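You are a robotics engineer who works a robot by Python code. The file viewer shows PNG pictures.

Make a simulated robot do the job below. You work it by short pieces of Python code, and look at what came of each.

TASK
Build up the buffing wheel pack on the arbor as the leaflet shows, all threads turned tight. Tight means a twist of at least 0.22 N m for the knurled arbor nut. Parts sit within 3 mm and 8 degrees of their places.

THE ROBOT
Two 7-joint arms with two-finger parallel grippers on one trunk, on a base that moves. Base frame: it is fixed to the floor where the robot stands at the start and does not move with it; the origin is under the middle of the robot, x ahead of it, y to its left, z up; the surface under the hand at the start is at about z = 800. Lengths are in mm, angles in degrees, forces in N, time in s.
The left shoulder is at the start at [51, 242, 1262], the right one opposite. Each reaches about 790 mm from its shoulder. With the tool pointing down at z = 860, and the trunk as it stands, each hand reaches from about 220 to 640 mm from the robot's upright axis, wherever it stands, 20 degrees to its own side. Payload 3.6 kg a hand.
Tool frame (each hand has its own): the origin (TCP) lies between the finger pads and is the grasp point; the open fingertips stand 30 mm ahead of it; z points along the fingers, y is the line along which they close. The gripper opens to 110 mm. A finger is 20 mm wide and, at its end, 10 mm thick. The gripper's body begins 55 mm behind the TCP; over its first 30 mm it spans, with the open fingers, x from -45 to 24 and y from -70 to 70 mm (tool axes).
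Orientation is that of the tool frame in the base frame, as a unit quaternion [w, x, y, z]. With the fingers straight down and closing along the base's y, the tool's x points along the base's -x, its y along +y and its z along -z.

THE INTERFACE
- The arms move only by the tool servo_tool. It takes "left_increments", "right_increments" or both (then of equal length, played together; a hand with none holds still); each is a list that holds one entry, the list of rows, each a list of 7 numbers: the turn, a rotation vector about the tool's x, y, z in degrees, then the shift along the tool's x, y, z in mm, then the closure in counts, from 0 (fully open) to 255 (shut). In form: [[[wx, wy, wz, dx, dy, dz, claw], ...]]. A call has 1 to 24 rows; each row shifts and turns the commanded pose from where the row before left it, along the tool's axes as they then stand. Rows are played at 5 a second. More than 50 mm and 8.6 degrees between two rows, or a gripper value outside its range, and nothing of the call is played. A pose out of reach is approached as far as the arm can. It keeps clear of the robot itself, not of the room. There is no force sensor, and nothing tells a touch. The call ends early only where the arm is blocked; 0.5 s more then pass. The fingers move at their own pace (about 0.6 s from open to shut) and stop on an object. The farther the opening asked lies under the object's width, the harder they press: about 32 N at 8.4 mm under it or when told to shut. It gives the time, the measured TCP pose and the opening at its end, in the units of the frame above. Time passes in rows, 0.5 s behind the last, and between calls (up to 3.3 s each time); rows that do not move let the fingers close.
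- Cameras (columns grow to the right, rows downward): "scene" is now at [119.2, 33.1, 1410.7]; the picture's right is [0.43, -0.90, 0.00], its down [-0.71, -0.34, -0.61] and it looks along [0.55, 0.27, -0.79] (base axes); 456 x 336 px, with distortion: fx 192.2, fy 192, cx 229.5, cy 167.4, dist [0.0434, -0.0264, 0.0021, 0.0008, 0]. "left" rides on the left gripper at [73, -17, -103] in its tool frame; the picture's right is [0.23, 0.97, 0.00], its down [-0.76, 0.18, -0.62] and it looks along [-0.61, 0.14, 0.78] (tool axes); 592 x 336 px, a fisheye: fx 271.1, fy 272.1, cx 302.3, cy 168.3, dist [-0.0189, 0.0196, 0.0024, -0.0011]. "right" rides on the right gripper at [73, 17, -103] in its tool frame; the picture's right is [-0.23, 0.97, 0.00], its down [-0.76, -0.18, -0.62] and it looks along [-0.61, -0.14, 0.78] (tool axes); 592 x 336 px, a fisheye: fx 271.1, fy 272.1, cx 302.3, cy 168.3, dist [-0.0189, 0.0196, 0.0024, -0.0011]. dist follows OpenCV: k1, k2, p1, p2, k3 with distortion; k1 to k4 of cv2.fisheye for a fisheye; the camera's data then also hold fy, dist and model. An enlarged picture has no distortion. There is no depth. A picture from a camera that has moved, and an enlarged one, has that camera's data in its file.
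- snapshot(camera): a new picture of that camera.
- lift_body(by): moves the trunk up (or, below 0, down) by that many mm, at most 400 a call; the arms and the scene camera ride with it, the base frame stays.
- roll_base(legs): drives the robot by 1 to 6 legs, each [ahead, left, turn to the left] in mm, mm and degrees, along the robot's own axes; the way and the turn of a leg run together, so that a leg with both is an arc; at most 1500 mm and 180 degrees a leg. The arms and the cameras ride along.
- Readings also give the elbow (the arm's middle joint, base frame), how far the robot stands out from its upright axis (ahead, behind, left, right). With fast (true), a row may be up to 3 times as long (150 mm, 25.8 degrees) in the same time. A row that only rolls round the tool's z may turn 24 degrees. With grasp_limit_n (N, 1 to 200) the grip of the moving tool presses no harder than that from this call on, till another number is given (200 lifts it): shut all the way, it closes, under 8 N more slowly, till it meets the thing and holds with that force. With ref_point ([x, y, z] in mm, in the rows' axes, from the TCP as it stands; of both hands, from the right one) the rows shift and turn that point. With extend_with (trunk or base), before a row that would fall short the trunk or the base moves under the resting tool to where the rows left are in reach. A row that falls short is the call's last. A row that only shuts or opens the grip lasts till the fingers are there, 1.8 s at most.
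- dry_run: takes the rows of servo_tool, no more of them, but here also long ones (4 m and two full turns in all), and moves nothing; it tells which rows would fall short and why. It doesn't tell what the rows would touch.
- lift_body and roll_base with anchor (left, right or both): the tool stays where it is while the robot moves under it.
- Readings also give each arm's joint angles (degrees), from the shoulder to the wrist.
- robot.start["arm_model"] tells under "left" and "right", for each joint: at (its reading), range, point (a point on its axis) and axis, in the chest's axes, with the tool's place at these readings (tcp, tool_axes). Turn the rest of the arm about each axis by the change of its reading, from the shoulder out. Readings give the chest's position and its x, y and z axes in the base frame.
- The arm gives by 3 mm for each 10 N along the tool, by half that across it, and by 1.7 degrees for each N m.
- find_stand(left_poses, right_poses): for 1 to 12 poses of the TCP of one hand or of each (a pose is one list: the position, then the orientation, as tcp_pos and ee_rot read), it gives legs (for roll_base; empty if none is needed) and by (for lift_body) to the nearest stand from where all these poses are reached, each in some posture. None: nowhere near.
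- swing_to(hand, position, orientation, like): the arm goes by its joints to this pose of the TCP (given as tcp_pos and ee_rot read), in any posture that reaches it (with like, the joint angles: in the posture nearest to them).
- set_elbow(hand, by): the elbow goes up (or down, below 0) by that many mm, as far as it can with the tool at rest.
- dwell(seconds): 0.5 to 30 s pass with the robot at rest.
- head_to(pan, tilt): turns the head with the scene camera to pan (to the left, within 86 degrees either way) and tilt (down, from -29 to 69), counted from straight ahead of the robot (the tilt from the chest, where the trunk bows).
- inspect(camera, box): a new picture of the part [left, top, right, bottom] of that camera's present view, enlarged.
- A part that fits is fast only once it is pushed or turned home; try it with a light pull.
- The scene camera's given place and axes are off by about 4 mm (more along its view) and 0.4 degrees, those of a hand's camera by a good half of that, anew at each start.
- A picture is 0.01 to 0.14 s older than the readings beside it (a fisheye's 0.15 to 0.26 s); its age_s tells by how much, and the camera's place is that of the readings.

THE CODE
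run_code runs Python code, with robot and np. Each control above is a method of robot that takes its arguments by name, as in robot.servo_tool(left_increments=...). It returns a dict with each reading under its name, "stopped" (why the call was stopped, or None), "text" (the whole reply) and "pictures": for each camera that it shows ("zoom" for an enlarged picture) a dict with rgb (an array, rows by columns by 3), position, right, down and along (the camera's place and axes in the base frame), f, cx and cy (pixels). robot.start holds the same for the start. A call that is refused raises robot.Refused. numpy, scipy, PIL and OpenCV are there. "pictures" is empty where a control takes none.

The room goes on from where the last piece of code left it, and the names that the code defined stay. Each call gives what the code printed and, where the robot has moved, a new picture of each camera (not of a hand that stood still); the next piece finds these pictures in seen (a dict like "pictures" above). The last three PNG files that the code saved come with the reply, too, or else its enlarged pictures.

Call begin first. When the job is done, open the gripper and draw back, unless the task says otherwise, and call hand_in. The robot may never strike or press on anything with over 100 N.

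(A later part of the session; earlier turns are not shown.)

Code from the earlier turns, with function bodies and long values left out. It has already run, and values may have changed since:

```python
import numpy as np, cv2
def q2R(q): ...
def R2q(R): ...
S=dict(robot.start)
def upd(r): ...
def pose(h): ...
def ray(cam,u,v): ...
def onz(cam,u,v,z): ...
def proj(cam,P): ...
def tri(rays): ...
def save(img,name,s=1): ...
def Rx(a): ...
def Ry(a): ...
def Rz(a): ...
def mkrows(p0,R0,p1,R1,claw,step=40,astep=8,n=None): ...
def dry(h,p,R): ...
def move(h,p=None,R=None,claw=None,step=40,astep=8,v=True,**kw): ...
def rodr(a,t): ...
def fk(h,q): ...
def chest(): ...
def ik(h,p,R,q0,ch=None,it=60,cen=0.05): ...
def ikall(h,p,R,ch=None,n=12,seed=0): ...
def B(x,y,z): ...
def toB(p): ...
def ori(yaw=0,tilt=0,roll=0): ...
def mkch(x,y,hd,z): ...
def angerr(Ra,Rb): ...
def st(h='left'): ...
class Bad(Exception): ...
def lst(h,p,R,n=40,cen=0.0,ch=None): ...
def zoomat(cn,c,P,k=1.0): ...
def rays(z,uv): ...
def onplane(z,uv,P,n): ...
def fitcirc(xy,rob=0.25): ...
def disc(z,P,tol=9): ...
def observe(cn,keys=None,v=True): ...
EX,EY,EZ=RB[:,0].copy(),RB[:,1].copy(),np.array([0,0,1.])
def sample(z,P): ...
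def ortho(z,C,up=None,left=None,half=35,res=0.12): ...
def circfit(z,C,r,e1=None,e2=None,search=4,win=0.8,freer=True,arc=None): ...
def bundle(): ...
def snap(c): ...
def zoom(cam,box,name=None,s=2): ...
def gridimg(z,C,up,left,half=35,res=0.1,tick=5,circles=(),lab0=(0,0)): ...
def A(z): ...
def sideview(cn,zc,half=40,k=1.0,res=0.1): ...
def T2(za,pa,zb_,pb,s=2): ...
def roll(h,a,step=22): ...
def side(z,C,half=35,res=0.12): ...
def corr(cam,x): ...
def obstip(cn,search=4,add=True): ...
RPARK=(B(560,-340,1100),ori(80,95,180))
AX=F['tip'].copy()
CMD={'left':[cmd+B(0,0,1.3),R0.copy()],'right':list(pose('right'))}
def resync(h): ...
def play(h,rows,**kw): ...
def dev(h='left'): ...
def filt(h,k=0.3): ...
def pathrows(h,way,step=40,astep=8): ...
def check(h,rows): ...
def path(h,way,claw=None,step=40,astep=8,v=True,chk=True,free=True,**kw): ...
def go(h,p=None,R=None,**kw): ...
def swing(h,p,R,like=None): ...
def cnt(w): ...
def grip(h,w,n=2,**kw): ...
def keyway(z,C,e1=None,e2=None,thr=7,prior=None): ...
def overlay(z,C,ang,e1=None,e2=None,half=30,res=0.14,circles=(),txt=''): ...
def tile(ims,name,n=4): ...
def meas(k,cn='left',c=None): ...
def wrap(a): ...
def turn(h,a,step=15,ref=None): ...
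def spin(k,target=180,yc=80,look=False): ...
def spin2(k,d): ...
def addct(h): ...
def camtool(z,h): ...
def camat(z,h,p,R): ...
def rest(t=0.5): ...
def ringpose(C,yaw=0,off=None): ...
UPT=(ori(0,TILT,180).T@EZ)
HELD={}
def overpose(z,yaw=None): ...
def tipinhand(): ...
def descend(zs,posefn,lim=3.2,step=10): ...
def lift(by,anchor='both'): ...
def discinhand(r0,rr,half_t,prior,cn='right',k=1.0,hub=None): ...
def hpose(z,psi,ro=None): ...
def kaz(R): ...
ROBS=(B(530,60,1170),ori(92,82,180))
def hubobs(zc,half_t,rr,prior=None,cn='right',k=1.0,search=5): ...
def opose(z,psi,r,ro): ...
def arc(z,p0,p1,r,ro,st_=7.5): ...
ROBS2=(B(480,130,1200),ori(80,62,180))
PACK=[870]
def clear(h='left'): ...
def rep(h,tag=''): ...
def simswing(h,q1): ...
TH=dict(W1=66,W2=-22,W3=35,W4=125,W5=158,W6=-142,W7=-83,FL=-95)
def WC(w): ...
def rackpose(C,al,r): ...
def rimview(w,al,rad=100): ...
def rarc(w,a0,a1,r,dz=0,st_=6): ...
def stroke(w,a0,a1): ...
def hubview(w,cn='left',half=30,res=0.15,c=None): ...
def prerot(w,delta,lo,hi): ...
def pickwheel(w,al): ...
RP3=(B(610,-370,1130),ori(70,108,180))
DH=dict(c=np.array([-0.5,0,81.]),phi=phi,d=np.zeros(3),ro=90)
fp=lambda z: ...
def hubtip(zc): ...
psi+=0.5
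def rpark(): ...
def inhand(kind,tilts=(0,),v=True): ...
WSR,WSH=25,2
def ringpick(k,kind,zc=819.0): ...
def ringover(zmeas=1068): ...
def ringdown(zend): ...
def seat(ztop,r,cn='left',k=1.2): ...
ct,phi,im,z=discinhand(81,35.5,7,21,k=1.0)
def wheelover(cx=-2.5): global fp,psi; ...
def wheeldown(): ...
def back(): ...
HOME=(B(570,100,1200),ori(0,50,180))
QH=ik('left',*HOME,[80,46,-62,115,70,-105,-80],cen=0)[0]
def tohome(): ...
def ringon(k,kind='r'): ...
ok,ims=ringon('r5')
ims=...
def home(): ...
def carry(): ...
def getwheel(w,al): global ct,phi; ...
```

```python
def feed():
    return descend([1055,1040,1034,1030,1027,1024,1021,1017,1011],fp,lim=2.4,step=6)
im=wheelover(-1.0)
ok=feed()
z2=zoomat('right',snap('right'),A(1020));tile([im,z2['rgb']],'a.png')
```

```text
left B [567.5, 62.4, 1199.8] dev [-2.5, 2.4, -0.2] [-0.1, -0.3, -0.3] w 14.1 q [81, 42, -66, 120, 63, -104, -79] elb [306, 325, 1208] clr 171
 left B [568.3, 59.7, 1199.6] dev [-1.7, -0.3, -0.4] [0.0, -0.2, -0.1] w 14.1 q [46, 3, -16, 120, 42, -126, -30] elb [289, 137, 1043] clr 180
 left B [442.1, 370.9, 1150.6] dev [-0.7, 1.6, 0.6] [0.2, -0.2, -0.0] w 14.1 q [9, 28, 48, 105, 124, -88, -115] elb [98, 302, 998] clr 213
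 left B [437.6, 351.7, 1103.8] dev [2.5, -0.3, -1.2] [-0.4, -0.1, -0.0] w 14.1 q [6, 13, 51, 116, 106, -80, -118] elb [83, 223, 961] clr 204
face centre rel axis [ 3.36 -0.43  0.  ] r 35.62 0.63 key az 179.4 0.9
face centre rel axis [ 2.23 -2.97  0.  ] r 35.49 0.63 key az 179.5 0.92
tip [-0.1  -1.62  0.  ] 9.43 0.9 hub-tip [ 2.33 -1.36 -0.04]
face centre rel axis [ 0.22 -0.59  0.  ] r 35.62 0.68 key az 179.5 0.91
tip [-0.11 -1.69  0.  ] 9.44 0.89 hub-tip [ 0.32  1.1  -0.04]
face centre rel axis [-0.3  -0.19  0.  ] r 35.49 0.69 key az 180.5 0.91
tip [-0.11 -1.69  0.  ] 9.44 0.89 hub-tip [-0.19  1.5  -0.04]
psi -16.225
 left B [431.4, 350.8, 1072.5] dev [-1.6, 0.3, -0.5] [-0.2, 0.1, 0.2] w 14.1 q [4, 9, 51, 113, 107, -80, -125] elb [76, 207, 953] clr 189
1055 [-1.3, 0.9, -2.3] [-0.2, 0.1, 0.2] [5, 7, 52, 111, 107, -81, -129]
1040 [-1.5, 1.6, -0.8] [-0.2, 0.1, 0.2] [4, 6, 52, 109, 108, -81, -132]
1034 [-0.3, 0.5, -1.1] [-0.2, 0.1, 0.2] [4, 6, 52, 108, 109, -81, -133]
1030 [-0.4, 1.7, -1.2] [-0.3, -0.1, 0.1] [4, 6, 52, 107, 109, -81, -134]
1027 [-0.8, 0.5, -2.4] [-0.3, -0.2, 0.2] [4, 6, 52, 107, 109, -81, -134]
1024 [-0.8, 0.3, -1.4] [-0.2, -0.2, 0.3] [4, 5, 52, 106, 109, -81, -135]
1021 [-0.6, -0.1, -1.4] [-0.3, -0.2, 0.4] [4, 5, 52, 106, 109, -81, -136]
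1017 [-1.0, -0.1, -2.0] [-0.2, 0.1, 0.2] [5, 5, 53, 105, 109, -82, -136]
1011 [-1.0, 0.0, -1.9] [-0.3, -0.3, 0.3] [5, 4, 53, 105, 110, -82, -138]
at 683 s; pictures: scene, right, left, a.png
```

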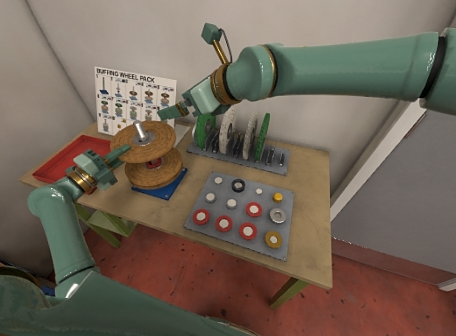

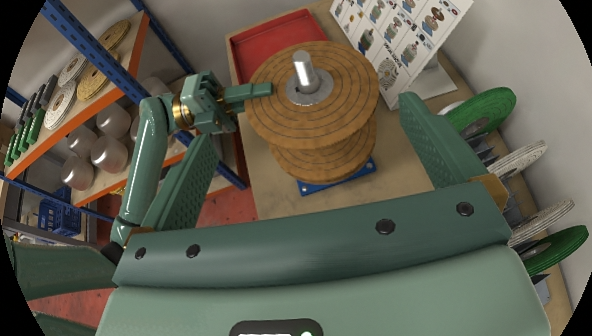

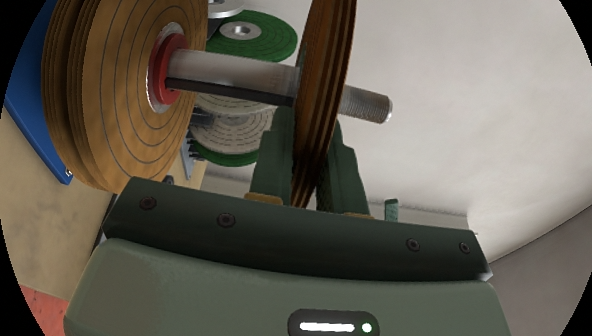

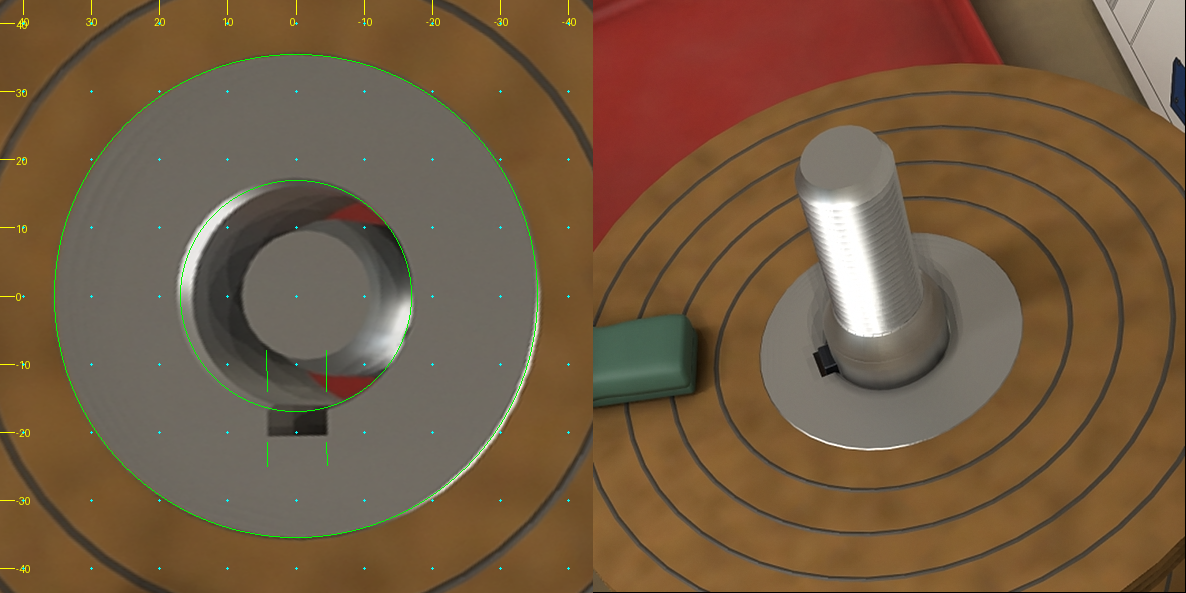

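```python
a=wheeldown()
def back():
    rpark()
    p,R=CMD['left']
    path('left',[(np.array([p[0],p[1],1160]),R),(B(500,260,1220),ori(-20,76,90))],claw=cnt(50))
    tohome()
back()
ok,ims=ringon('r6');print(ok)
if ok:
    ringdown(PACK[0]+10);PACK[0]+=6;ims+=[seat(PACK[0],27.7)]
save(a,'b.png');tile(ims,'a.png')
```

```text
995.0 [0.3, 0.4, -1.6] [-0.3, -0.3, 0.5] [5, 3, 53, 102, 110, -82, -141]
975.0 [-0.9, 0.6, -1.4] [-0.3, -0.3, 0.5] [5, 2, 54, 99, 112, -82, -145]
955.0 [0.3, 0.2, -1.5] [-0.3, -0.3, 0.5] [6, 2, 54, 95, 113, -83, -149]
941 [-0.4, 0.3, -0.2] [-0.2, -0.1, 0.2] [6, 2, 54, 92, 114, -84, -152]
935 [-0.1, 0.6, -1.1] [-0.3, -0.1, 0.1] [6, 2, 55, 91, 114, -84, -153]
 left B [369.7, 368.2, 928.7] dev [-1.9, -0.2, -1.3] [-0.0, -0.1, -0.2] w 20.7 q [-1, 3, 59, 92, 123, -89, -152] elb [41, 173, 947] clr 191
 left B [499.1, 260.7, 1219.8] dev [-0.9, 0.7, -0.2] [-0.0, -0.1, 0.0] w 50.0 q [19, 41, 22, 126, 85, -80, -71] elb [144, 347, 1045] clr 198
[[499, 260, 1220], [522, 204, 1219], [537, 154, 1216], [547, 117, 1211], [554, 94, 1204], [562, 88, 1198], [571, 99, 1194]]
swing left B [570.8, 99.5, 1200.0] dev [0.8, -0.5, 0.0] [-0.2, 0.2, -0.0] w 50.0 q [83, 46, -62, 115, 78, -106, -86] elb [296, 342, 1219] clr 185
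 left B [465.8, -65.1, 924.8] dev [-0.5, -1.9, -2.2] [0.1, 0.1, 0.2] w 73.9 q [52, 22, -89, 111, 27, -108, -56] elb [283, 224, 1053] clr 144
 left B [466.9, -64.2, 834.8] dev [0.7, -1.0, -2.2] [0.1, 0.0, 0.0] w 73.9 q [50, 19, -98, 96, 15, -94, -52] elb [269, 207, 1040] clr 152
inhand rel [0.71 0.61] r 27.62 0.81 tilt 0 key 179.8 0.92
width 54.8 (array([-0.02, -0.57, -1.96]), array([ 0.14, -0.11,  0.07]))
 left B [466.2, -60.7, 928.2] dev [-0.3, 2.8, 1.8] [0.3, -0.1, 0.0] w 54.8 q [53, 23, -90, 112, 27, -108, -56] elb [281, 227, 1057] clr 147
inhand rel [ 0.68 -0.1 ] r 27.96 0.86 tilt 0 key 181.0 0.63
 left B [494.1, 328.0, 1086.6] dev [0.3, -0.3, 0.6] [-0.1, -0.1, -0.2] w 54.8 q [19, 94, -30, 121, 48, -38, -110] elb [82, 446, 1273] clr 143
tip rel ring [-0.14  1.13 10.86] r 9.42 0.99
tip rel ring [ 0.38  0.11 11.04] r 9.44 0.99
1050 [-1.0, -0.2, 0.5] [-0.1, -0.1, -0.2] [18, 92, -31, 120, 43, -37, -109]
1038 [-1.1, 1.3, -1.1] [-0.1, -0.1, -0.2] [18, 91, -32, 119, 40, -36, -107]
1031 [1.4, -0.9, -0.2] [-0.1, -0.1, -0.2] [17, 90, -32, 119, 39, -36, -107]
1027 [-0.6, -0.8, -1.0] [-0.0, -0.1, -0.1] [17, 90, -33, 118, 38, -36, -106]
1024 [-0.1, -0.1, -1.6] [-0.1, -0.1, -0.1] [17, 89, -33, 118, 36, -35, -106]
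1021 [-0.2, -0.7, -1.5] [-0.0, -0.0, -0.1] [17, 89, -33, 118, 36, -36, -106]
1018 [-0.5, -1.0, -0.4] [-0.0, -0.0, -0.1] [17, 88, -33, 118, 36, -36, -106]
1014 [0.5, -1.6, -1.1] [-0.1, -0.0, -0.2] [16, 88, -33, 117, 35, -36, -106]
inhand rel [ 0.6  -0.11] r 27.93 0.69 tilt 0 key 180.5 0.88
True
1000.0 [-1.3, 0.6, 0.1] [-0.1, 0.0, -0.2] [16, 86, -34, 116, 32, -35, -105]
978.0 [-1.4, 0.0, -1.1] [-0.1, -0.1, -0.2] [14, 84, -35, 114, 28, -34, -104]
956.0 [0.4, -1.1, -0.2] [-0.1, -0.1, -0.2] [13, 81, -35, 112, 24, -33, -103]
941 [-0.5, -1.6, 0.5] [0.0, 0.1, -0.1] [12, 78, -35, 110, 21, -32, -103]
935 [-0.6, 0.2, 0.5] [0.0, -0.1, -0.2] [12, 78, -36, 110, 20, -32, -103]
 left B [449.7, 328.4, 1013.9] dev [1.0, -0.9, 0.9] [0.0, -0.0, -0.2] w 75.6 q [5, 98, -35, 124, 6, -32, -74] elb [85, 446, 1290] clr 154
seat: off [ 0.54 -0.4   0.  ] r 27.95 0.71 implied dz 1.1
at 729 s; pictures: scene, right, left, b.png, a.png
```

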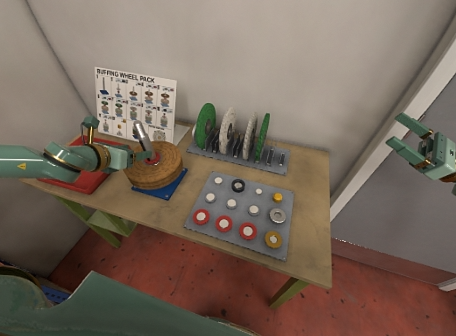

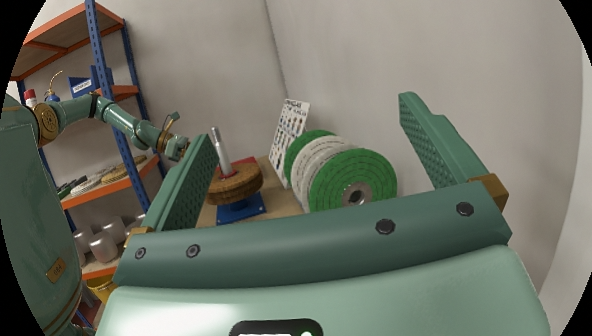

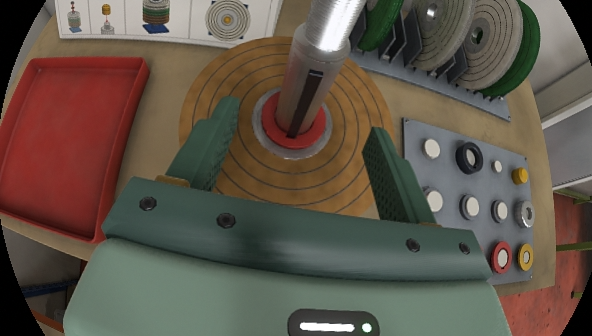

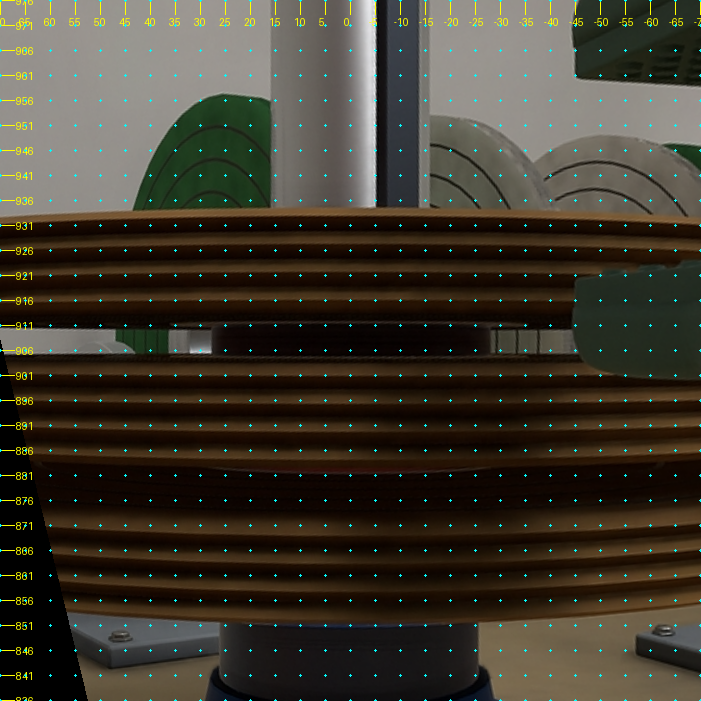

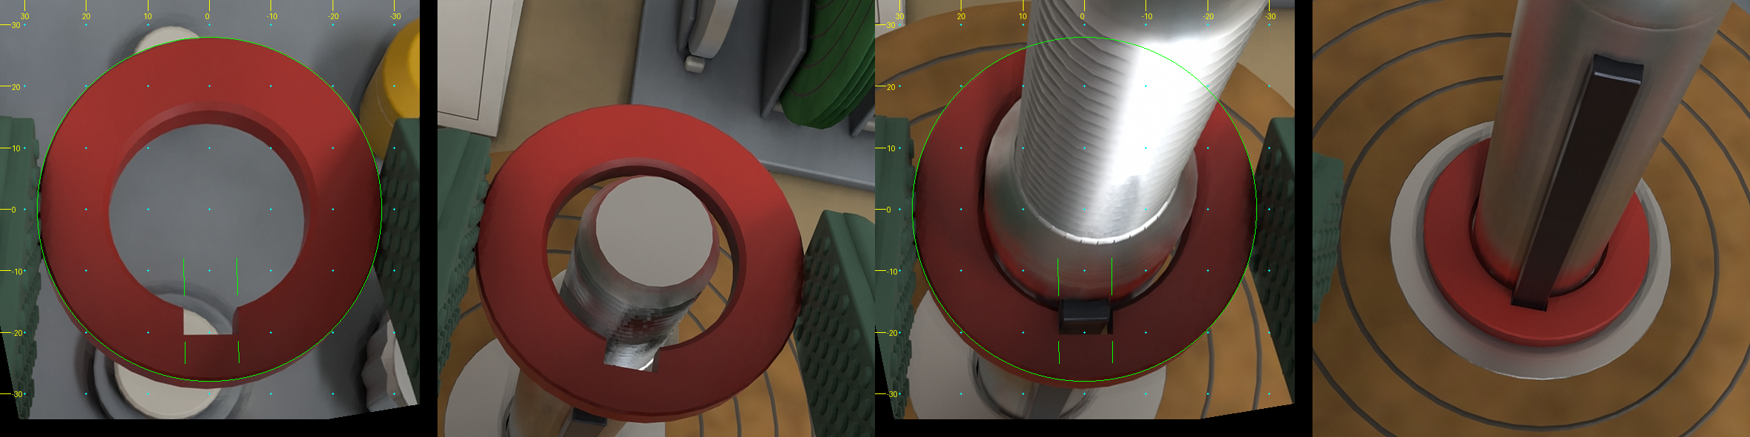

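```python
home()
ims=getwheel('W6',78)
if not (5<phi<35 and abs(ct[0])<7): tile(ims,'a.png');raise Bad('held')
im=wheelover(-1.5)
ok=feed()
z2=zoomat('right',snap('right'),A(1020));tile(ims[:1]+[im,z2['rgb']],'a.png')
```

```text
left B [491.0, 298.7, 1220.1] dev [1.0, -1.3, 0.1] [-0.1, 0.2, 0.1] w 49.5 q [2, 140, -16, 125, 33, -14, -68] elb [100, 339, 1494] clr 245
elbow left B [489.2, 299.1, 1220.4] dev [-1.1, -0.5, 0.4] [0.1, -0.2, -0.2] w 49.5 q [11, 95, 5, 125, 81, -62, -117] elb [85, 442, 1295] clr 248
elbow left B [490.8, 300.2, 1222.2] dev [0.5, 0.6, 2.2] [0.0, -0.1, -0.1] w 49.5 q [-4, 92, 23, 125, 83, -67, -118] elb [90, 446, 1271] clr 246
elbow left B [492.6, 299.1, 1221.8] dev [2.3, -0.5, 1.8] [0.0, -0.1, -0.1] w 49.5 q [-7, 91, 28, 125, 84, -68, -118] elb [95, 444, 1267] clr 247
[[492, 298, 1221], [491, 321, 1191], [501, 311, 1162], [521, 273, 1143], [544, 217, 1142], [562, 155, 1157], [573, 98, 1184]]
swing left B [571.1, 99.9, 1200.0] dev [1.1, -0.1, 0.0] [-0.2, 0.0, 0.2] w 49.5 q [83, 45, -61, 115, 80, -107, -86] elb [298, 338, 1215] clr 180
 left B [622.7, -25.2, 938.8] dev [-0.9, -1.8, -0.7] [0.3, -0.0, -0.1] w 31.2 q [53, 20, -82, 81, -12, -71, -62] elb [287, 211, 1058] clr 142
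 left B [688.7, -22.5, 922.7] dev [-2.3, 1.3, -2.4] [0.2, -0.0, -0.1] w 31.2 q [59, 11, -84, 58, -17, -56, -59] elb [312, 165, 1078] clr 148
width 13.8
 left B [690.2, -24.2, 938.9] dev [-0.1, -0.8, -0.5] [-0.2, 0.3, -0.1] w 13.8 q [60, 13, -85, 61, -13, -58, -60] elb [316, 172, 1083] clr 149
 left B [680.9, -23.7, 1000.2] dev [0.5, -0.4, 0.8] [-0.3, 0.1, -0.1] w 13.8 q [63, 18, -81, 75, -3, -66, -69] elb [324, 204, 1100] clr 151
 left B [629.6, -22.7, 1138.2] dev [-0.7, 0.7, -1.2] [-0.0, 0.0, -0.0] w 13.8 q [68, 25, -71, 103, 19, -88, -80] elb [327, 240, 1136] clr 138
centre in tool [-0.05  7.   81.88] r 35.38 0.8 phi 17.8 0.84
 left B [570.2, 62.1, 1198.5] dev [0.2, 2.1, -1.5] [-0.2, 0.1, -0.2] w 13.8 q [74, 39, -58, 119, 62, -108, -83] elb [308, 311, 1185] clr 157
 left B [570.9, 61.1, 1200.1] dev [0.9, 1.1, 0.1] [-0.4, 0.2, 0.0] w 13.8 q [45, 0, -14, 119, 39, -125, -34] elb [286, 125, 1041] clr 177
 left B [442.7, 369.8, 1151.2] dev [-0.3, 0.1, 1.2] [0.0, -0.0, 0.3] w 13.8 q [10, 27, 49, 105, 123, -91, -114] elb [100, 293, 996] clr 214
 left B [437.5, 354.5, 1107.1] dev [1.7, 0.5, 2.1] [-0.3, 0.1, -0.2] w 13.8 q [8, 13, 52, 114, 107, -84, -117] elb [93, 222, 964] clr 195
face centre rel axis [4.39 3.65 0.  ] r 35.86 0.68 key az 179.5 0.88
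face centre rel axis [3.81 2.61 0.  ] r 35.64 0.71 key az 180.1 0.88
tip [-0.65 -2.13  0.  ] 9.4 0.99 hub-tip [ 4.46  4.74 -0.04]
Traceback (most recent call last):
  File "code93", line 5, in <module>
    im=wheelover(-1.5)
  File "code82", line 13, in wheelover
    if np.hypot(e[0],e[1])>5 or abs(wrap(a-180))>6: tile([im],'a.png');raise Bad('hub2')
                                                                       ^^^^^^^^^^^^^^^^^
Bad: hub2
at 764 s; pictures: scene, right, left, a.png
```

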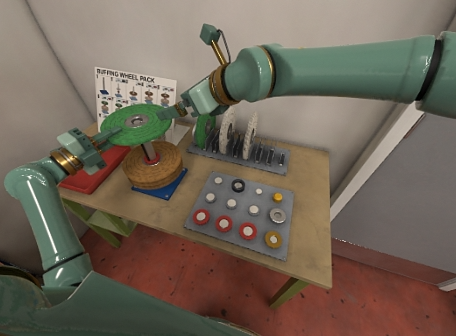

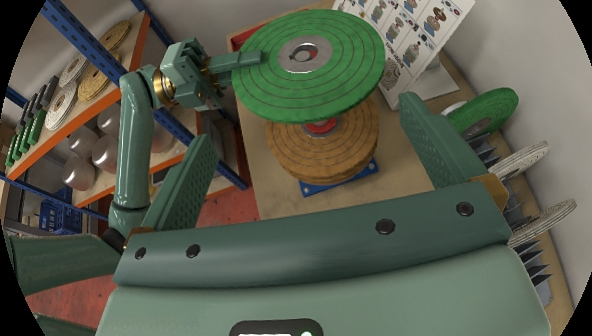

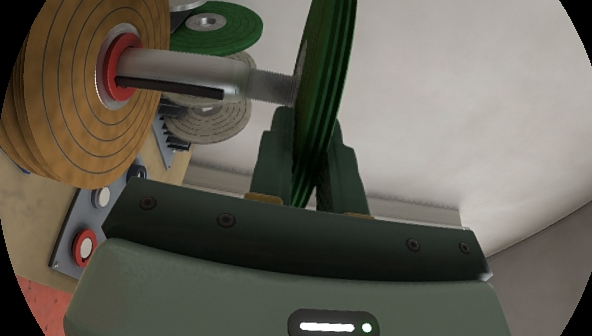

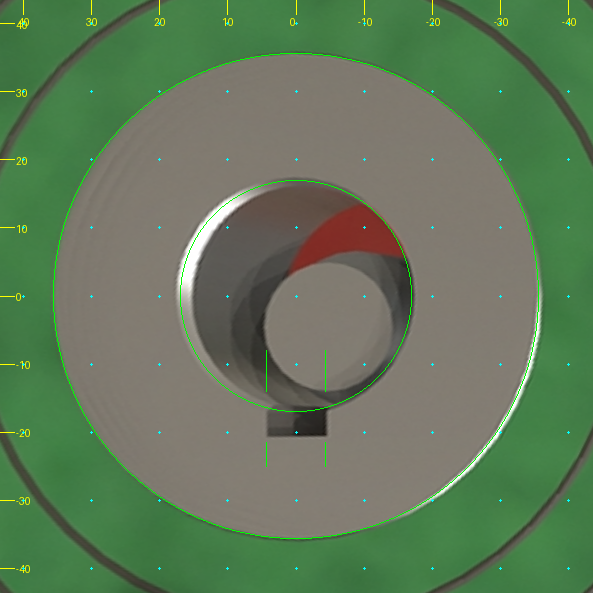

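```python
def centre(n=4):
    global psi
    for i in range(n):
        zf=1073+0.6*dev()[0][2]-0.6
        e,a,im,z=hubtip(zf)
        if np.hypot(e[0],e[1])<1.0 and abs(wrap(a-180))<0.8: break
        if np.hypot(e[0],e[1])>8 or abs(wrap(a-180))>6: tile([im],'a.png');raise Bad('hub2')
        g=0.8 if i==0 else 0.55
        DH['d']=DH['d']-g*B(e[0],e[1],0);psi-=0.7*wrap(a-180)
        path('left',[fp(1079),fp(1073)],step=6,free=False,v=False);rest()
    print('psi',psi);rep('left');return im
def wheelover(cx=-1.0):
    global psi,fp
    DH.update(c=np.array([cx,0,82.]),phi=phi,d=np.zeros(3),ro=90)
    psi=carry();fp=lambda z:hpose(z,psi)
    path('right',[RPARK,ROBS,ROBS2],v=False);rest()
    d,a,im,z=hubobs(1104.4+0.6*dev()[0][2],7,35.5,180,search=7);e=d[0]-AX;e[2]=0
    if d[2]<0.5 or np.linalg.norm(e)>8: tile([im],'a.png');raise Bad('hub')
    DH['d']=DH['d']-0.6*e
    go('left',*fp(1073),step=12,free=False,v=False);rest()
    return centre()
im=centre()
ok=feed()
z2=zoomat('right',snap('right'),A(1020));tile([im,z2['rgb']],'a.png')
```

```text
face centre rel axis [3.75 1.47 0.  ] r 35.49 0.73 key az 180.2 0.89
tip [-0.61 -2.23  0.  ] 9.41 0.99 hub-tip [4.37 3.7  0.9 ]
face centre rel axis [ 0.55 -1.48  0.  ] r 35.44 0.71 key az 180.2 0.91
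tip [-0.64 -2.09  0.  ] 9.41 0.89 hub-tip [ 1.19  0.61 -0.  ]
face centre rel axis [ 0.22 -2.31  0.  ] r 35.58 0.73 key az 179.8 0.9
tip [-0.61 -2.16  0.  ] 9.42 0.9 hub-tip [ 0.84 -0.14  0.9 ]
psi -18.1
 left B [432.8, 350.2, 1073.9] dev [1.0, -1.0, 0.9] [-0.2, -0.0, 0.1] w 13.8 q [6, 9, 53, 112, 108, -85, -124] elb [84, 203, 956] clr 178
1055 [-0.2, 0.4, -0.1] [-0.3, 0.0, 0.3] [6, 7, 53, 110, 109, -85, -127]
1040 [0.9, 0.2, -0.6] [-0.3, 0.0, 0.3] [6, 6, 54, 108, 110, -86, -130]
1034 [0.9, 0.2, 0.4] [-0.2, -0.0, 0.1] [6, 6, 54, 107, 110, -86, -132]
1030 [-0.2, 2.0, -0.2] [-0.1, -0.1, -0.0] [6, 6, 54, 106, 110, -86, -132]
1027 [0.2, 0.2, 0.0] [-0.2, -0.0, -0.1] [6, 6, 54, 105, 111, -86, -133]
1024 [1.0, 2.4, -0.7] [-0.1, 0.1, 0.0] [6, 6, 54, 105, 111, -86, -134]
1021 [0.6, 1.3, 1.2] [-0.1, 0.1, -0.2] [6, 6, 54, 104, 111, -86, -134]
1017 [0.6, 1.1, 0.5] [-0.2, -0.0, -0.1] [6, 5, 54, 104, 111, -86, -135]
1011 [0.6, 1.7, 1.1] [-0.3, 0.1, -0.3] [7, 5, 54, 103, 111, -87, -136]
at 773 s; pictures: scene, left, a.png
```

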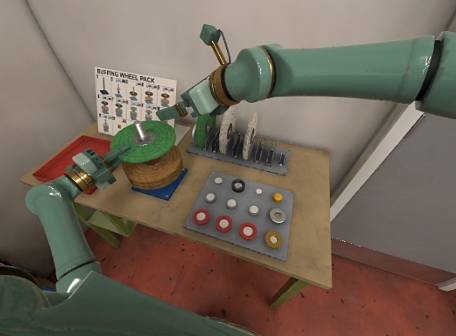

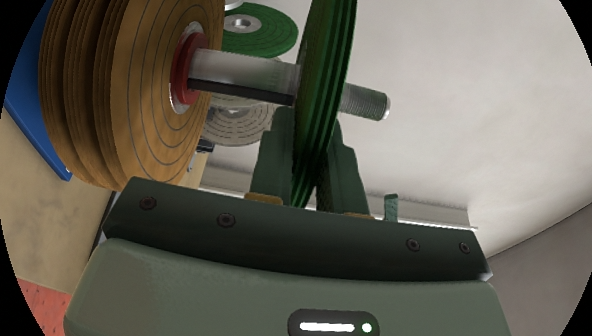

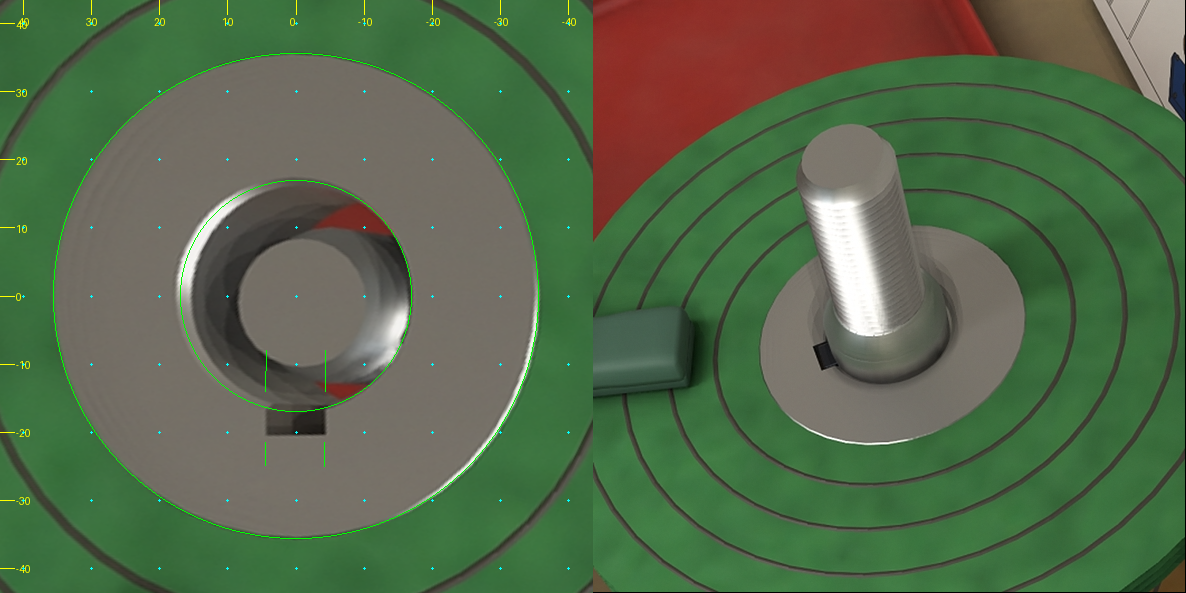

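```python
a=wheeldown();save(a,'b.png')
back()
ok,ims=ringon('r1');print(ok)
if ok:
    ringdown(PACK[0]+10);PACK[0]+=6;ims+=[seat(PACK[0],27.7)]
tile(ims,'a.png');print(PACK)
```

```text
995.0 [0.2, 1.1, 0.9] [-0.1, -0.0, 0.0] [7, 4, 55, 100, 112, -87, -139]
975.0 [-0.4, 1.2, 1.5] [-0.2, -0.1, 0.3] [7, 3, 55, 97, 113, -87, -143]
961 [2.6, 1.8, -0.5] [-0.3, -0.0, -0.0] [7, 3, 56, 94, 114, -88, -146]
955 [-0.6, 1.4, 0.6] [-0.3, -0.2, -0.1] [7, 3, 56, 93, 114, -88, -147]
 left B [372.3, 371.5, 950.8] dev [1.4, 0.4, 0.8] [-0.2, 0.1, -0.1] w 20.8 q [0, 4, 60, 95, 123, -93, -146] elb [47, 176, 951] clr 190
 left B [500.1, 262.9, 1219.7] dev [0.1, 2.9, -0.3] [-0.0, -0.1, 0.0] w 49.5 q [20, 38, 23, 125, 86, -83, -72] elb [150, 339, 1040] clr 195
[[501, 262, 1220], [525, 202, 1223], [539, 151, 1223], [548, 113, 1219], [555, 91, 1211], [562, 86, 1202], [571, 99, 1196]]
swing left B [569.8, 99.7, 1199.5] dev [-0.2, -0.3, -0.5] [-0.2, 0.2, -0.2] w 49.5 q [82, 46, -62, 115, 78, -106, -87] elb [293, 337, 1219] clr 187
 left B [384.6, 101.1, 927.0] dev [0.2, 0.3, -0.0] [-0.1, -0.1, 0.1] w 74.1 q [39, 57, -87, 135, 9, -94, -60] elb [167, 375, 1098] clr 210
 left B [386.0, 100.1, 836.3] dev [1.6, -0.6, -0.7] [-0.1, -0.1, -0.1] w 74.1 q [34, 51, -91, 118, -5, -83, -55] elb [167, 359, 1070] clr 190
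inhand rel [-0.45  1.22] r 27.63 0.84 tilt 0 key 180.2 0.94
width 54.7 (array([-0.32,  0.02, -1.91]), array([0.07, 0.03, 0.16]))
 left B [385.3, 99.8, 926.1] dev [0.4, -0.8, -0.7] [0.2, -0.1, 0.1] w 54.7 q [38, 56, -86, 135, 9, -94, -60] elb [171, 377, 1096] clr 208
inhand rel [ 0.43 -0.21] r 28.02 0.82 tilt 0 key 183.1 0.7
left hand would fall short: row 2, 3, 4, 5, 6 (row 2: joint 4 at its end (1 is at the shoulder); short by 18.0 mm and 0.0 degrees; another posture of the arm reaches the last pose; with extend_with the robot looks for a place from which the rows are in reach)
Traceback (most recent call last):
  File "code89", line 5, in ringon
    a=ringover()
  File "code79", line 4, in ringover
    path('left',[(np.array([p[0],p[1],1145]),R),overpose(1125)],v=False)
    ~~~~^^^^^^^^^^^^^^^^^^^^^^^^^^^^^^^^^^^^^^^^^^^^^^^^^^^^^^^^^^^^^^^^
  File "code41", line 40, in path
    if chk: check(h,rows)
            ~~~~~^^^^^^^^
  File "code41", line 34, in check
    if 'every row is in reach' not in t: print(t); raise Bad('dry')
                                                   ^^^^^^^^^^^^^^^^
Bad: dry
at 798 s; pictures: scene, right, left, b.png
```

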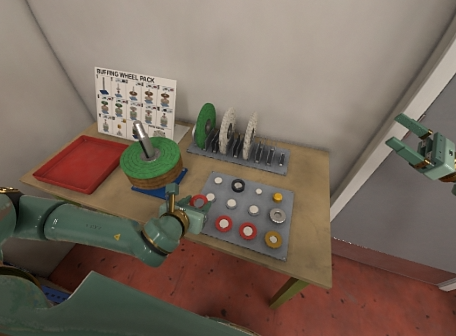

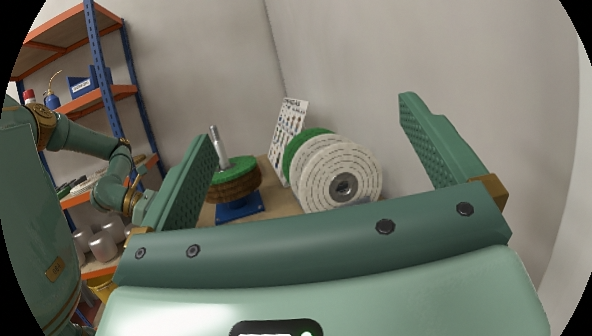

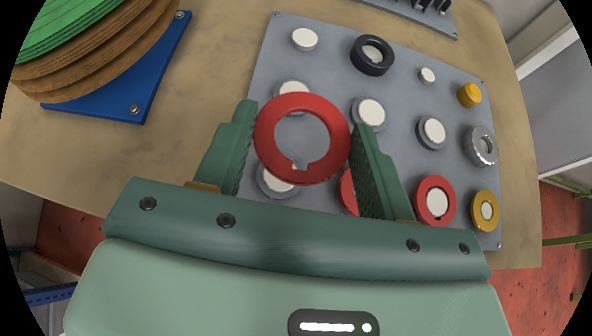

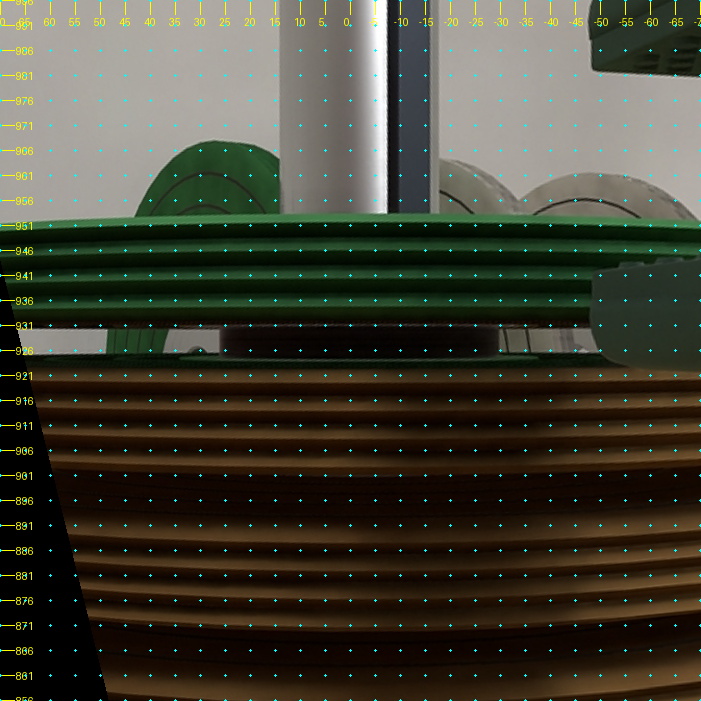

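```python
def ringover(zmeas=1068):
    p,R=CMD['left'];b=toB(p)
    path('left',[(B(max(b[0],500),b[1],980),R),(B(max(b[0],530),b[1],1145),R)],v=False);rest()
    kind=HELD['kind'];o=inhand(kind,(0,-2,2,-4,4))
    HELD.update(c=o[0]-UPT*{'k':10,'r':3,'w':WSH}[kind],yaw=180-o[1]);HELD['im']=o[2]
    go('left',*overpose(1125),v=False)
    go('left',*overpose(1095),step=20,v=False)
    go('left',*overpose(zmeas),step=12);rest()
    for i in range(3):
        e,d,z=tipinhand()
        if d[2]<0.6: raise Bad('tip fit')
        if np.hypot(e[0],e[1])<0.8: break
        HELD['d']=HELD['d']+0.85*B(e[0],e[1],0)
        path('left',[overpose(zmeas+5),overpose(zmeas)],step=5,v=False,free=False);rest()
    return z['rgb']
a=ringover()
ok=descend([1050,1038,1031,1027,1024,1021,1018,1014],overpose,lim=3.4,step=6);rest()
o=inhand('r',(0,-3,3,-6,6,-10,10));ims=[HELD['im'],a,o[2]]
if ok and abs(o[4])<=3:
    ringdown(PACK[0]+10);PACK[0]+=6;ims+=[seat(PACK[0],27.7)]
tile(ims,'a.png');print(PACK)
```

```text
inhand rel [ 0.46 -0.22] r 28.02 0.72 tilt 0 key 182.8 0.94
 left B [494.7, 327.8, 1086.3] dev [0.6, -1.2, 0.3] [-0.0, -0.2, -0.1] w 54.7 q [60, 92, -69, 120, 52, -37, -118] elb [75, 445, 1261] clr 145
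tip rel ring [ 0.18  1.45 10.94] r 9.42 1.0
tip rel ring [ 0.42 -0.01 11.04] r 9.47 0.99
1050 [-0.7, 0.7, -0.6] [0.1, -0.2, -0.1] [58, 92, -70, 119, 46, -35, -114]
1038 [-1.0, -0.6, -1.2] [0.0, -0.0, -0.4] [57, 91, -71, 118, 42, -34, -112]
1031 [0.3, -0.4, -0.1] [-0.0, 0.3, -0.2] [56, 90, -71, 118, 41, -34, -112]
1027 [-0.4, 0.0, 1.4] [-0.1, 0.1, -0.3] [56, 90, -72, 118, 40, -33, -111]
1024 [-0.2, -0.1, -1.2] [-0.0, 0.3, -0.2] [56, 90, -72, 117, 39, -33, -110]
1021 [-0.1, -0.9, -0.6] [-0.0, 0.2, -0.2] [55, 90, -72, 117, 38, -32, -109]
1018 [-0.6, 0.2, -0.5] [-0.1, 0.2, -0.2] [55, 90, -72, 117, 37, -32, -109]
1014 [-0.7, -1.5, -0.7] [-0.1, 0.2, -0.2] [55, 89, -73, 116, 35, -32, -108]
inhand rel [ 0.44 -0.21] r 28.02 0.62 tilt 0 key 182.9 0.91
1000.0 [-0.2, 0.2, 0.2] [-0.0, 0.2, -0.2] [53, 88, -73, 115, 31, -31, -105]
978.0 [-0.7, -1.2, 0.1] [-0.0, 0.2, -0.2] [51, 86, -74, 113, 24, -29, -100]
961 [-0.6, -0.9, 0.9] [-0.1, 0.2, -0.1] [49, 85, -74, 112, 18, -28, -95]
955 [-0.4, -1.4, -0.5] [-0.1, 0.2, -0.1] [48, 84, -74, 111, 16, -28, -94]
 left B [448.3, 329.5, 1033.6] dev [-0.9, -0.7, 0.6] [-0.1, 0.2, -0.1] w 75.7 q [49, 97, -72, 124, 23, -30, -96] elb [61, 446, 1277] clr 161
seat: off [-0.09  0.04  0.  ] r 27.78 0.68 implied dz -0.2
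[951]
at 817 s; pictures: scene, left, a.png
```

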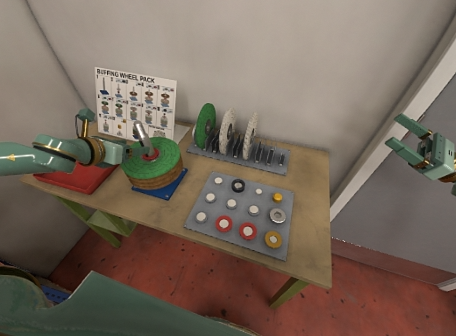

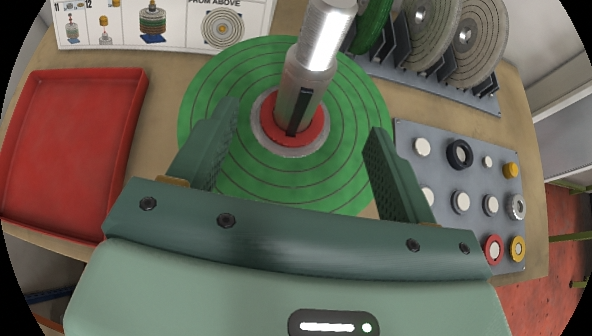

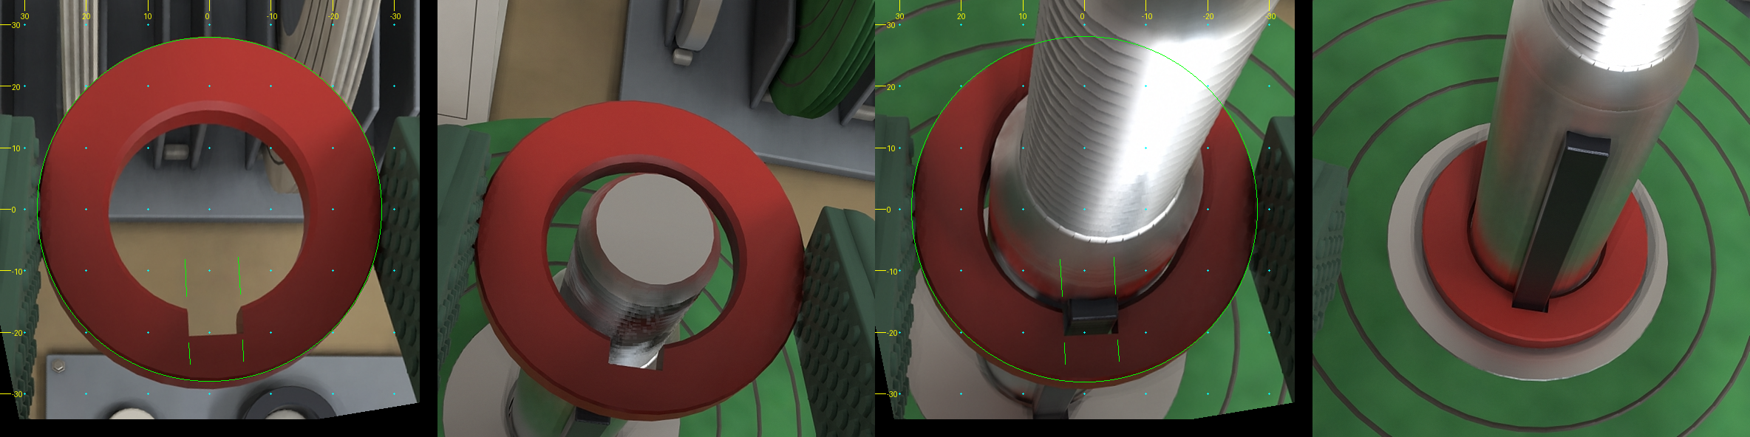

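```python
home()
go('right',B(450,-480,1080),ori(85,85,180))
go('right',B(300,-500,1000),ori(95,72,180));rest()
c=snap('right');print(toB(c['position']))
z=zoom('right',[100,0,480,200])
a=gridimg(z,B(250,-110,650),EZ,-EX,half=400,res=0.8,tick=50,lab0=(650,-250));save(a,'a.png')
```

```text
left B [491.5, 299.3, 1221.4] dev [1.5, -0.7, 1.4] [-0.0, 0.3, -0.2] w 49.5 q [60, 88, -40, 125, 82, -69, -118] elb [92, 444, 1262] clr 248
elbow left B [492.1, 298.6, 1219.6] dev [1.6, -1.2, -0.8] [-0.2, 0.3, -0.2] w 49.5 q [35, 42, 15, 125, 89, -125, -122] elb [196, 344, 1078] clr 196
[[491, 299, 1220], [517, 248, 1228], [535, 201, 1231], [548, 161, 1229], [557, 129, 1222], [564, 108, 1211], [571, 99, 1196]]
swing left B [569.8, 99.1, 1199.9] dev [-0.2, -0.9, -0.1] [0.1, -0.1, -0.0] w 49.5 q [82, 46, -61, 115, 78, -106, -87] elb [293, 337, 1217] clr 186
 right B [450.4, -478.4, 1081.8] dev [0.4, 1.6, 1.8] [-0.1, -0.1, -0.0] w 110.1 q [43, 70, -50, 74, -48, 102, -135] elb [154, -634, 1169] clr 724
 right B [299.3, -498.4, 999.1] dev [-0.7, 1.6, -0.9] [0.3, 0.0, -0.4] w 110.1 q [24, 89, -56, 91, -47, 96, -156] elb [86, -661, 1237] clr 724
[ 322.64 -571.69 1102.05]
at 827 s; pictures: scene, right, left, a.png
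```

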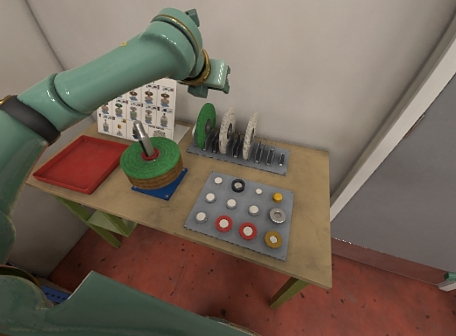

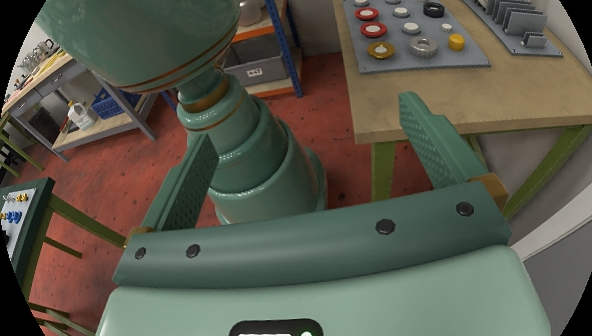

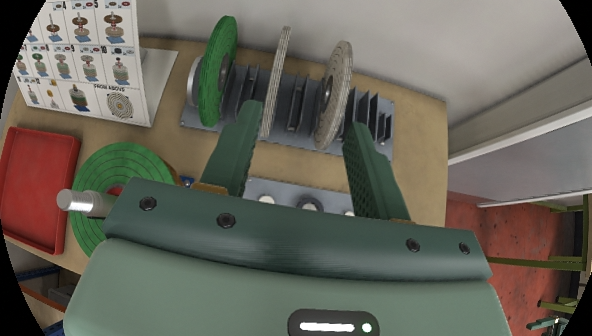

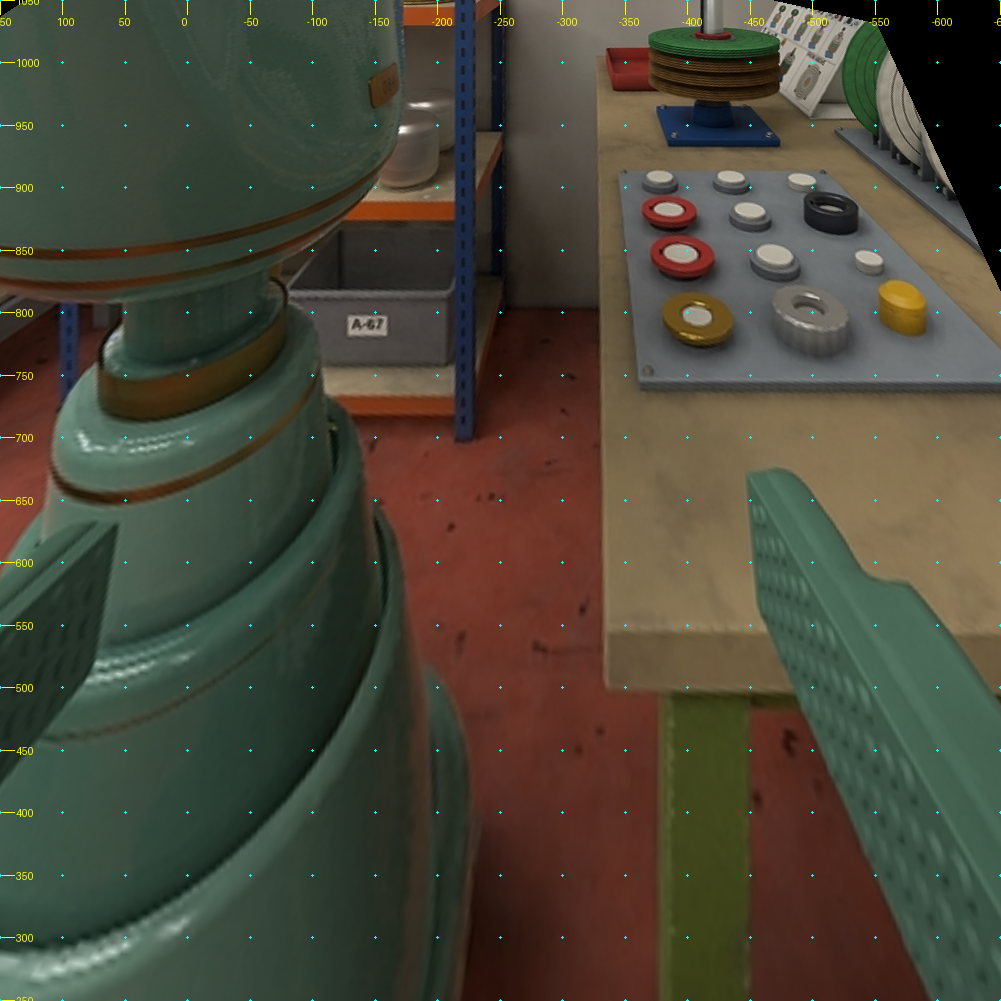

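```python
path('right',[(B(450,-480,1080),ori(85,85,180)),RP3])
def rollx(d):
    b0=np.array(S['robot x, y, heading'])
    r=upd(robot.roll_base(legs=[[float(d),0,0]]));b1=np.array(S['robot x, y, heading']);print(r['stopped'],b0,b1)
    Rr=Rz(b1[2]-b0[2])
    for h in CMD:
        CMD[h]=[Rr@(CMD[h][0]-[b0[0],b0[1],0])+[b1[0],b1[1],0],Rr@CMD[h][1]];print(dev(h));filt(h,0.5)
rollx(85)
go('left',*rackpose(WC('W1'),40,200),claw=cnt(32))
go('left',*rackpose(WC('W1'),46,150));rest()
tile([rimview('W1',42)],'a.png')
```

```text
right B [610.2, -368.8, 1132.7] dev [0.2, 1.2, 2.7] [-0.0, 0.2, 0.3] w 110.1 q [54, 41, -44, 57, -35, 80, -125] elb [259, -541, 1111] clr 723
None [  35.1 -104.6   13.8] [113.6 -84.1  14.2]
(array([ 4.92, -4.22, -0.25]), array([-0.11,  0.13, -0.62]))
(array([ 0.7 , -4.24,  0.49]), array([-0.07,  0.2 , -0.25]))
 left B [646.0, 224.9, 1060.1] dev [2.8, -1.6, -1.4] [0.0, 0.1, -0.3] w 31.7 q [64, 63, -61, 109, 71, -78, -112] elb [295, 396, 1189] clr 84
 left B [665.5, 223.2, 1011.9] dev [1.6, -3.2, -0.6] [-0.1, -0.1, -0.3] w 31.7 q [56, 60, -62, 105, 54, -65, -112] elb [292, 388, 1162] clr 38
at 835 s; pictures: scene, right, left, a.png
```

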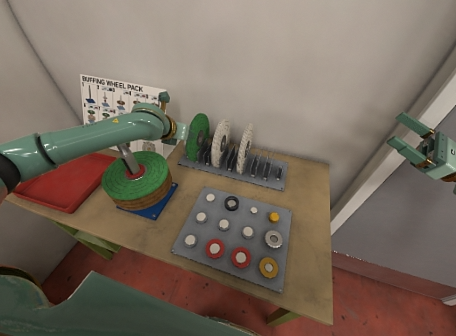

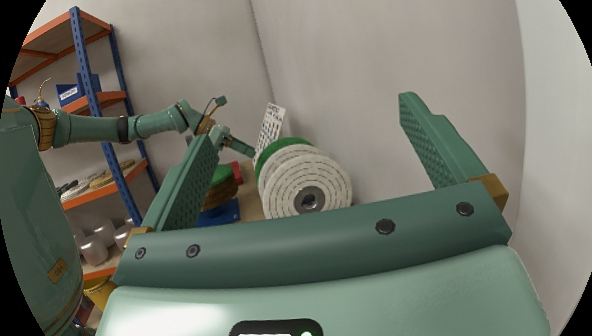

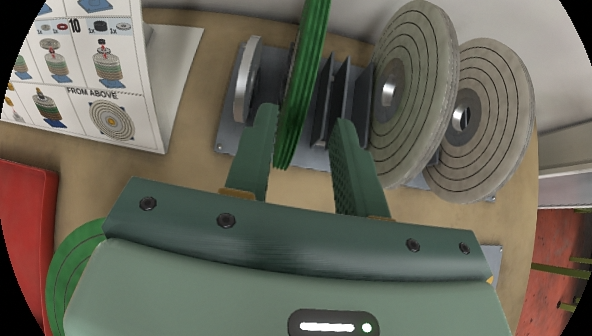

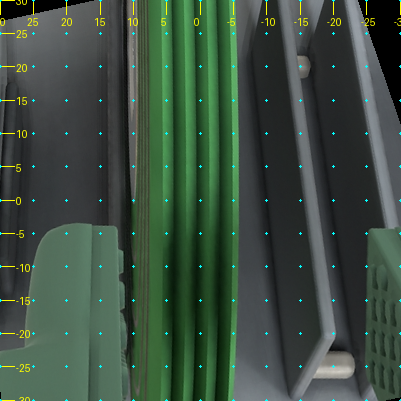

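```python
filt('left',0.6);filt('right',0.6)
upd(robot.set_elbow(hand='left',by=130.));rep('left');filt('left')
go('left',*rackpose(WC('W1'),46,135))
go('left',*rackpose(WC('W1'),46,110))
```

```text
left B [665.3, 223.0, 1011.7] dev [0.4, -1.1, -0.2] [-0.2, -0.2, -0.1] w 31.7 q [108, 57, -129, 105, 46, -44, -86] elb [330, 382, 1281] clr 53
 left B [675.1, 227.6, 1000.9] dev [0.5, 1.3, -1.2] [-0.0, -0.0, 0.2] w 31.7 q [103, 56, -125, 101, 46, -44, -88] elb [333, 381, 1274] clr 46
 left B [693.1, 226.5, 985.1] dev [0.5, 0.2, 0.4] [-0.1, 0.0, 0.1] w 31.7 q [100, 53, -125, 95, 45, -40, -88] elb [353, 367, 1265] clr 37
at 838 s; pictures: scene, left
```

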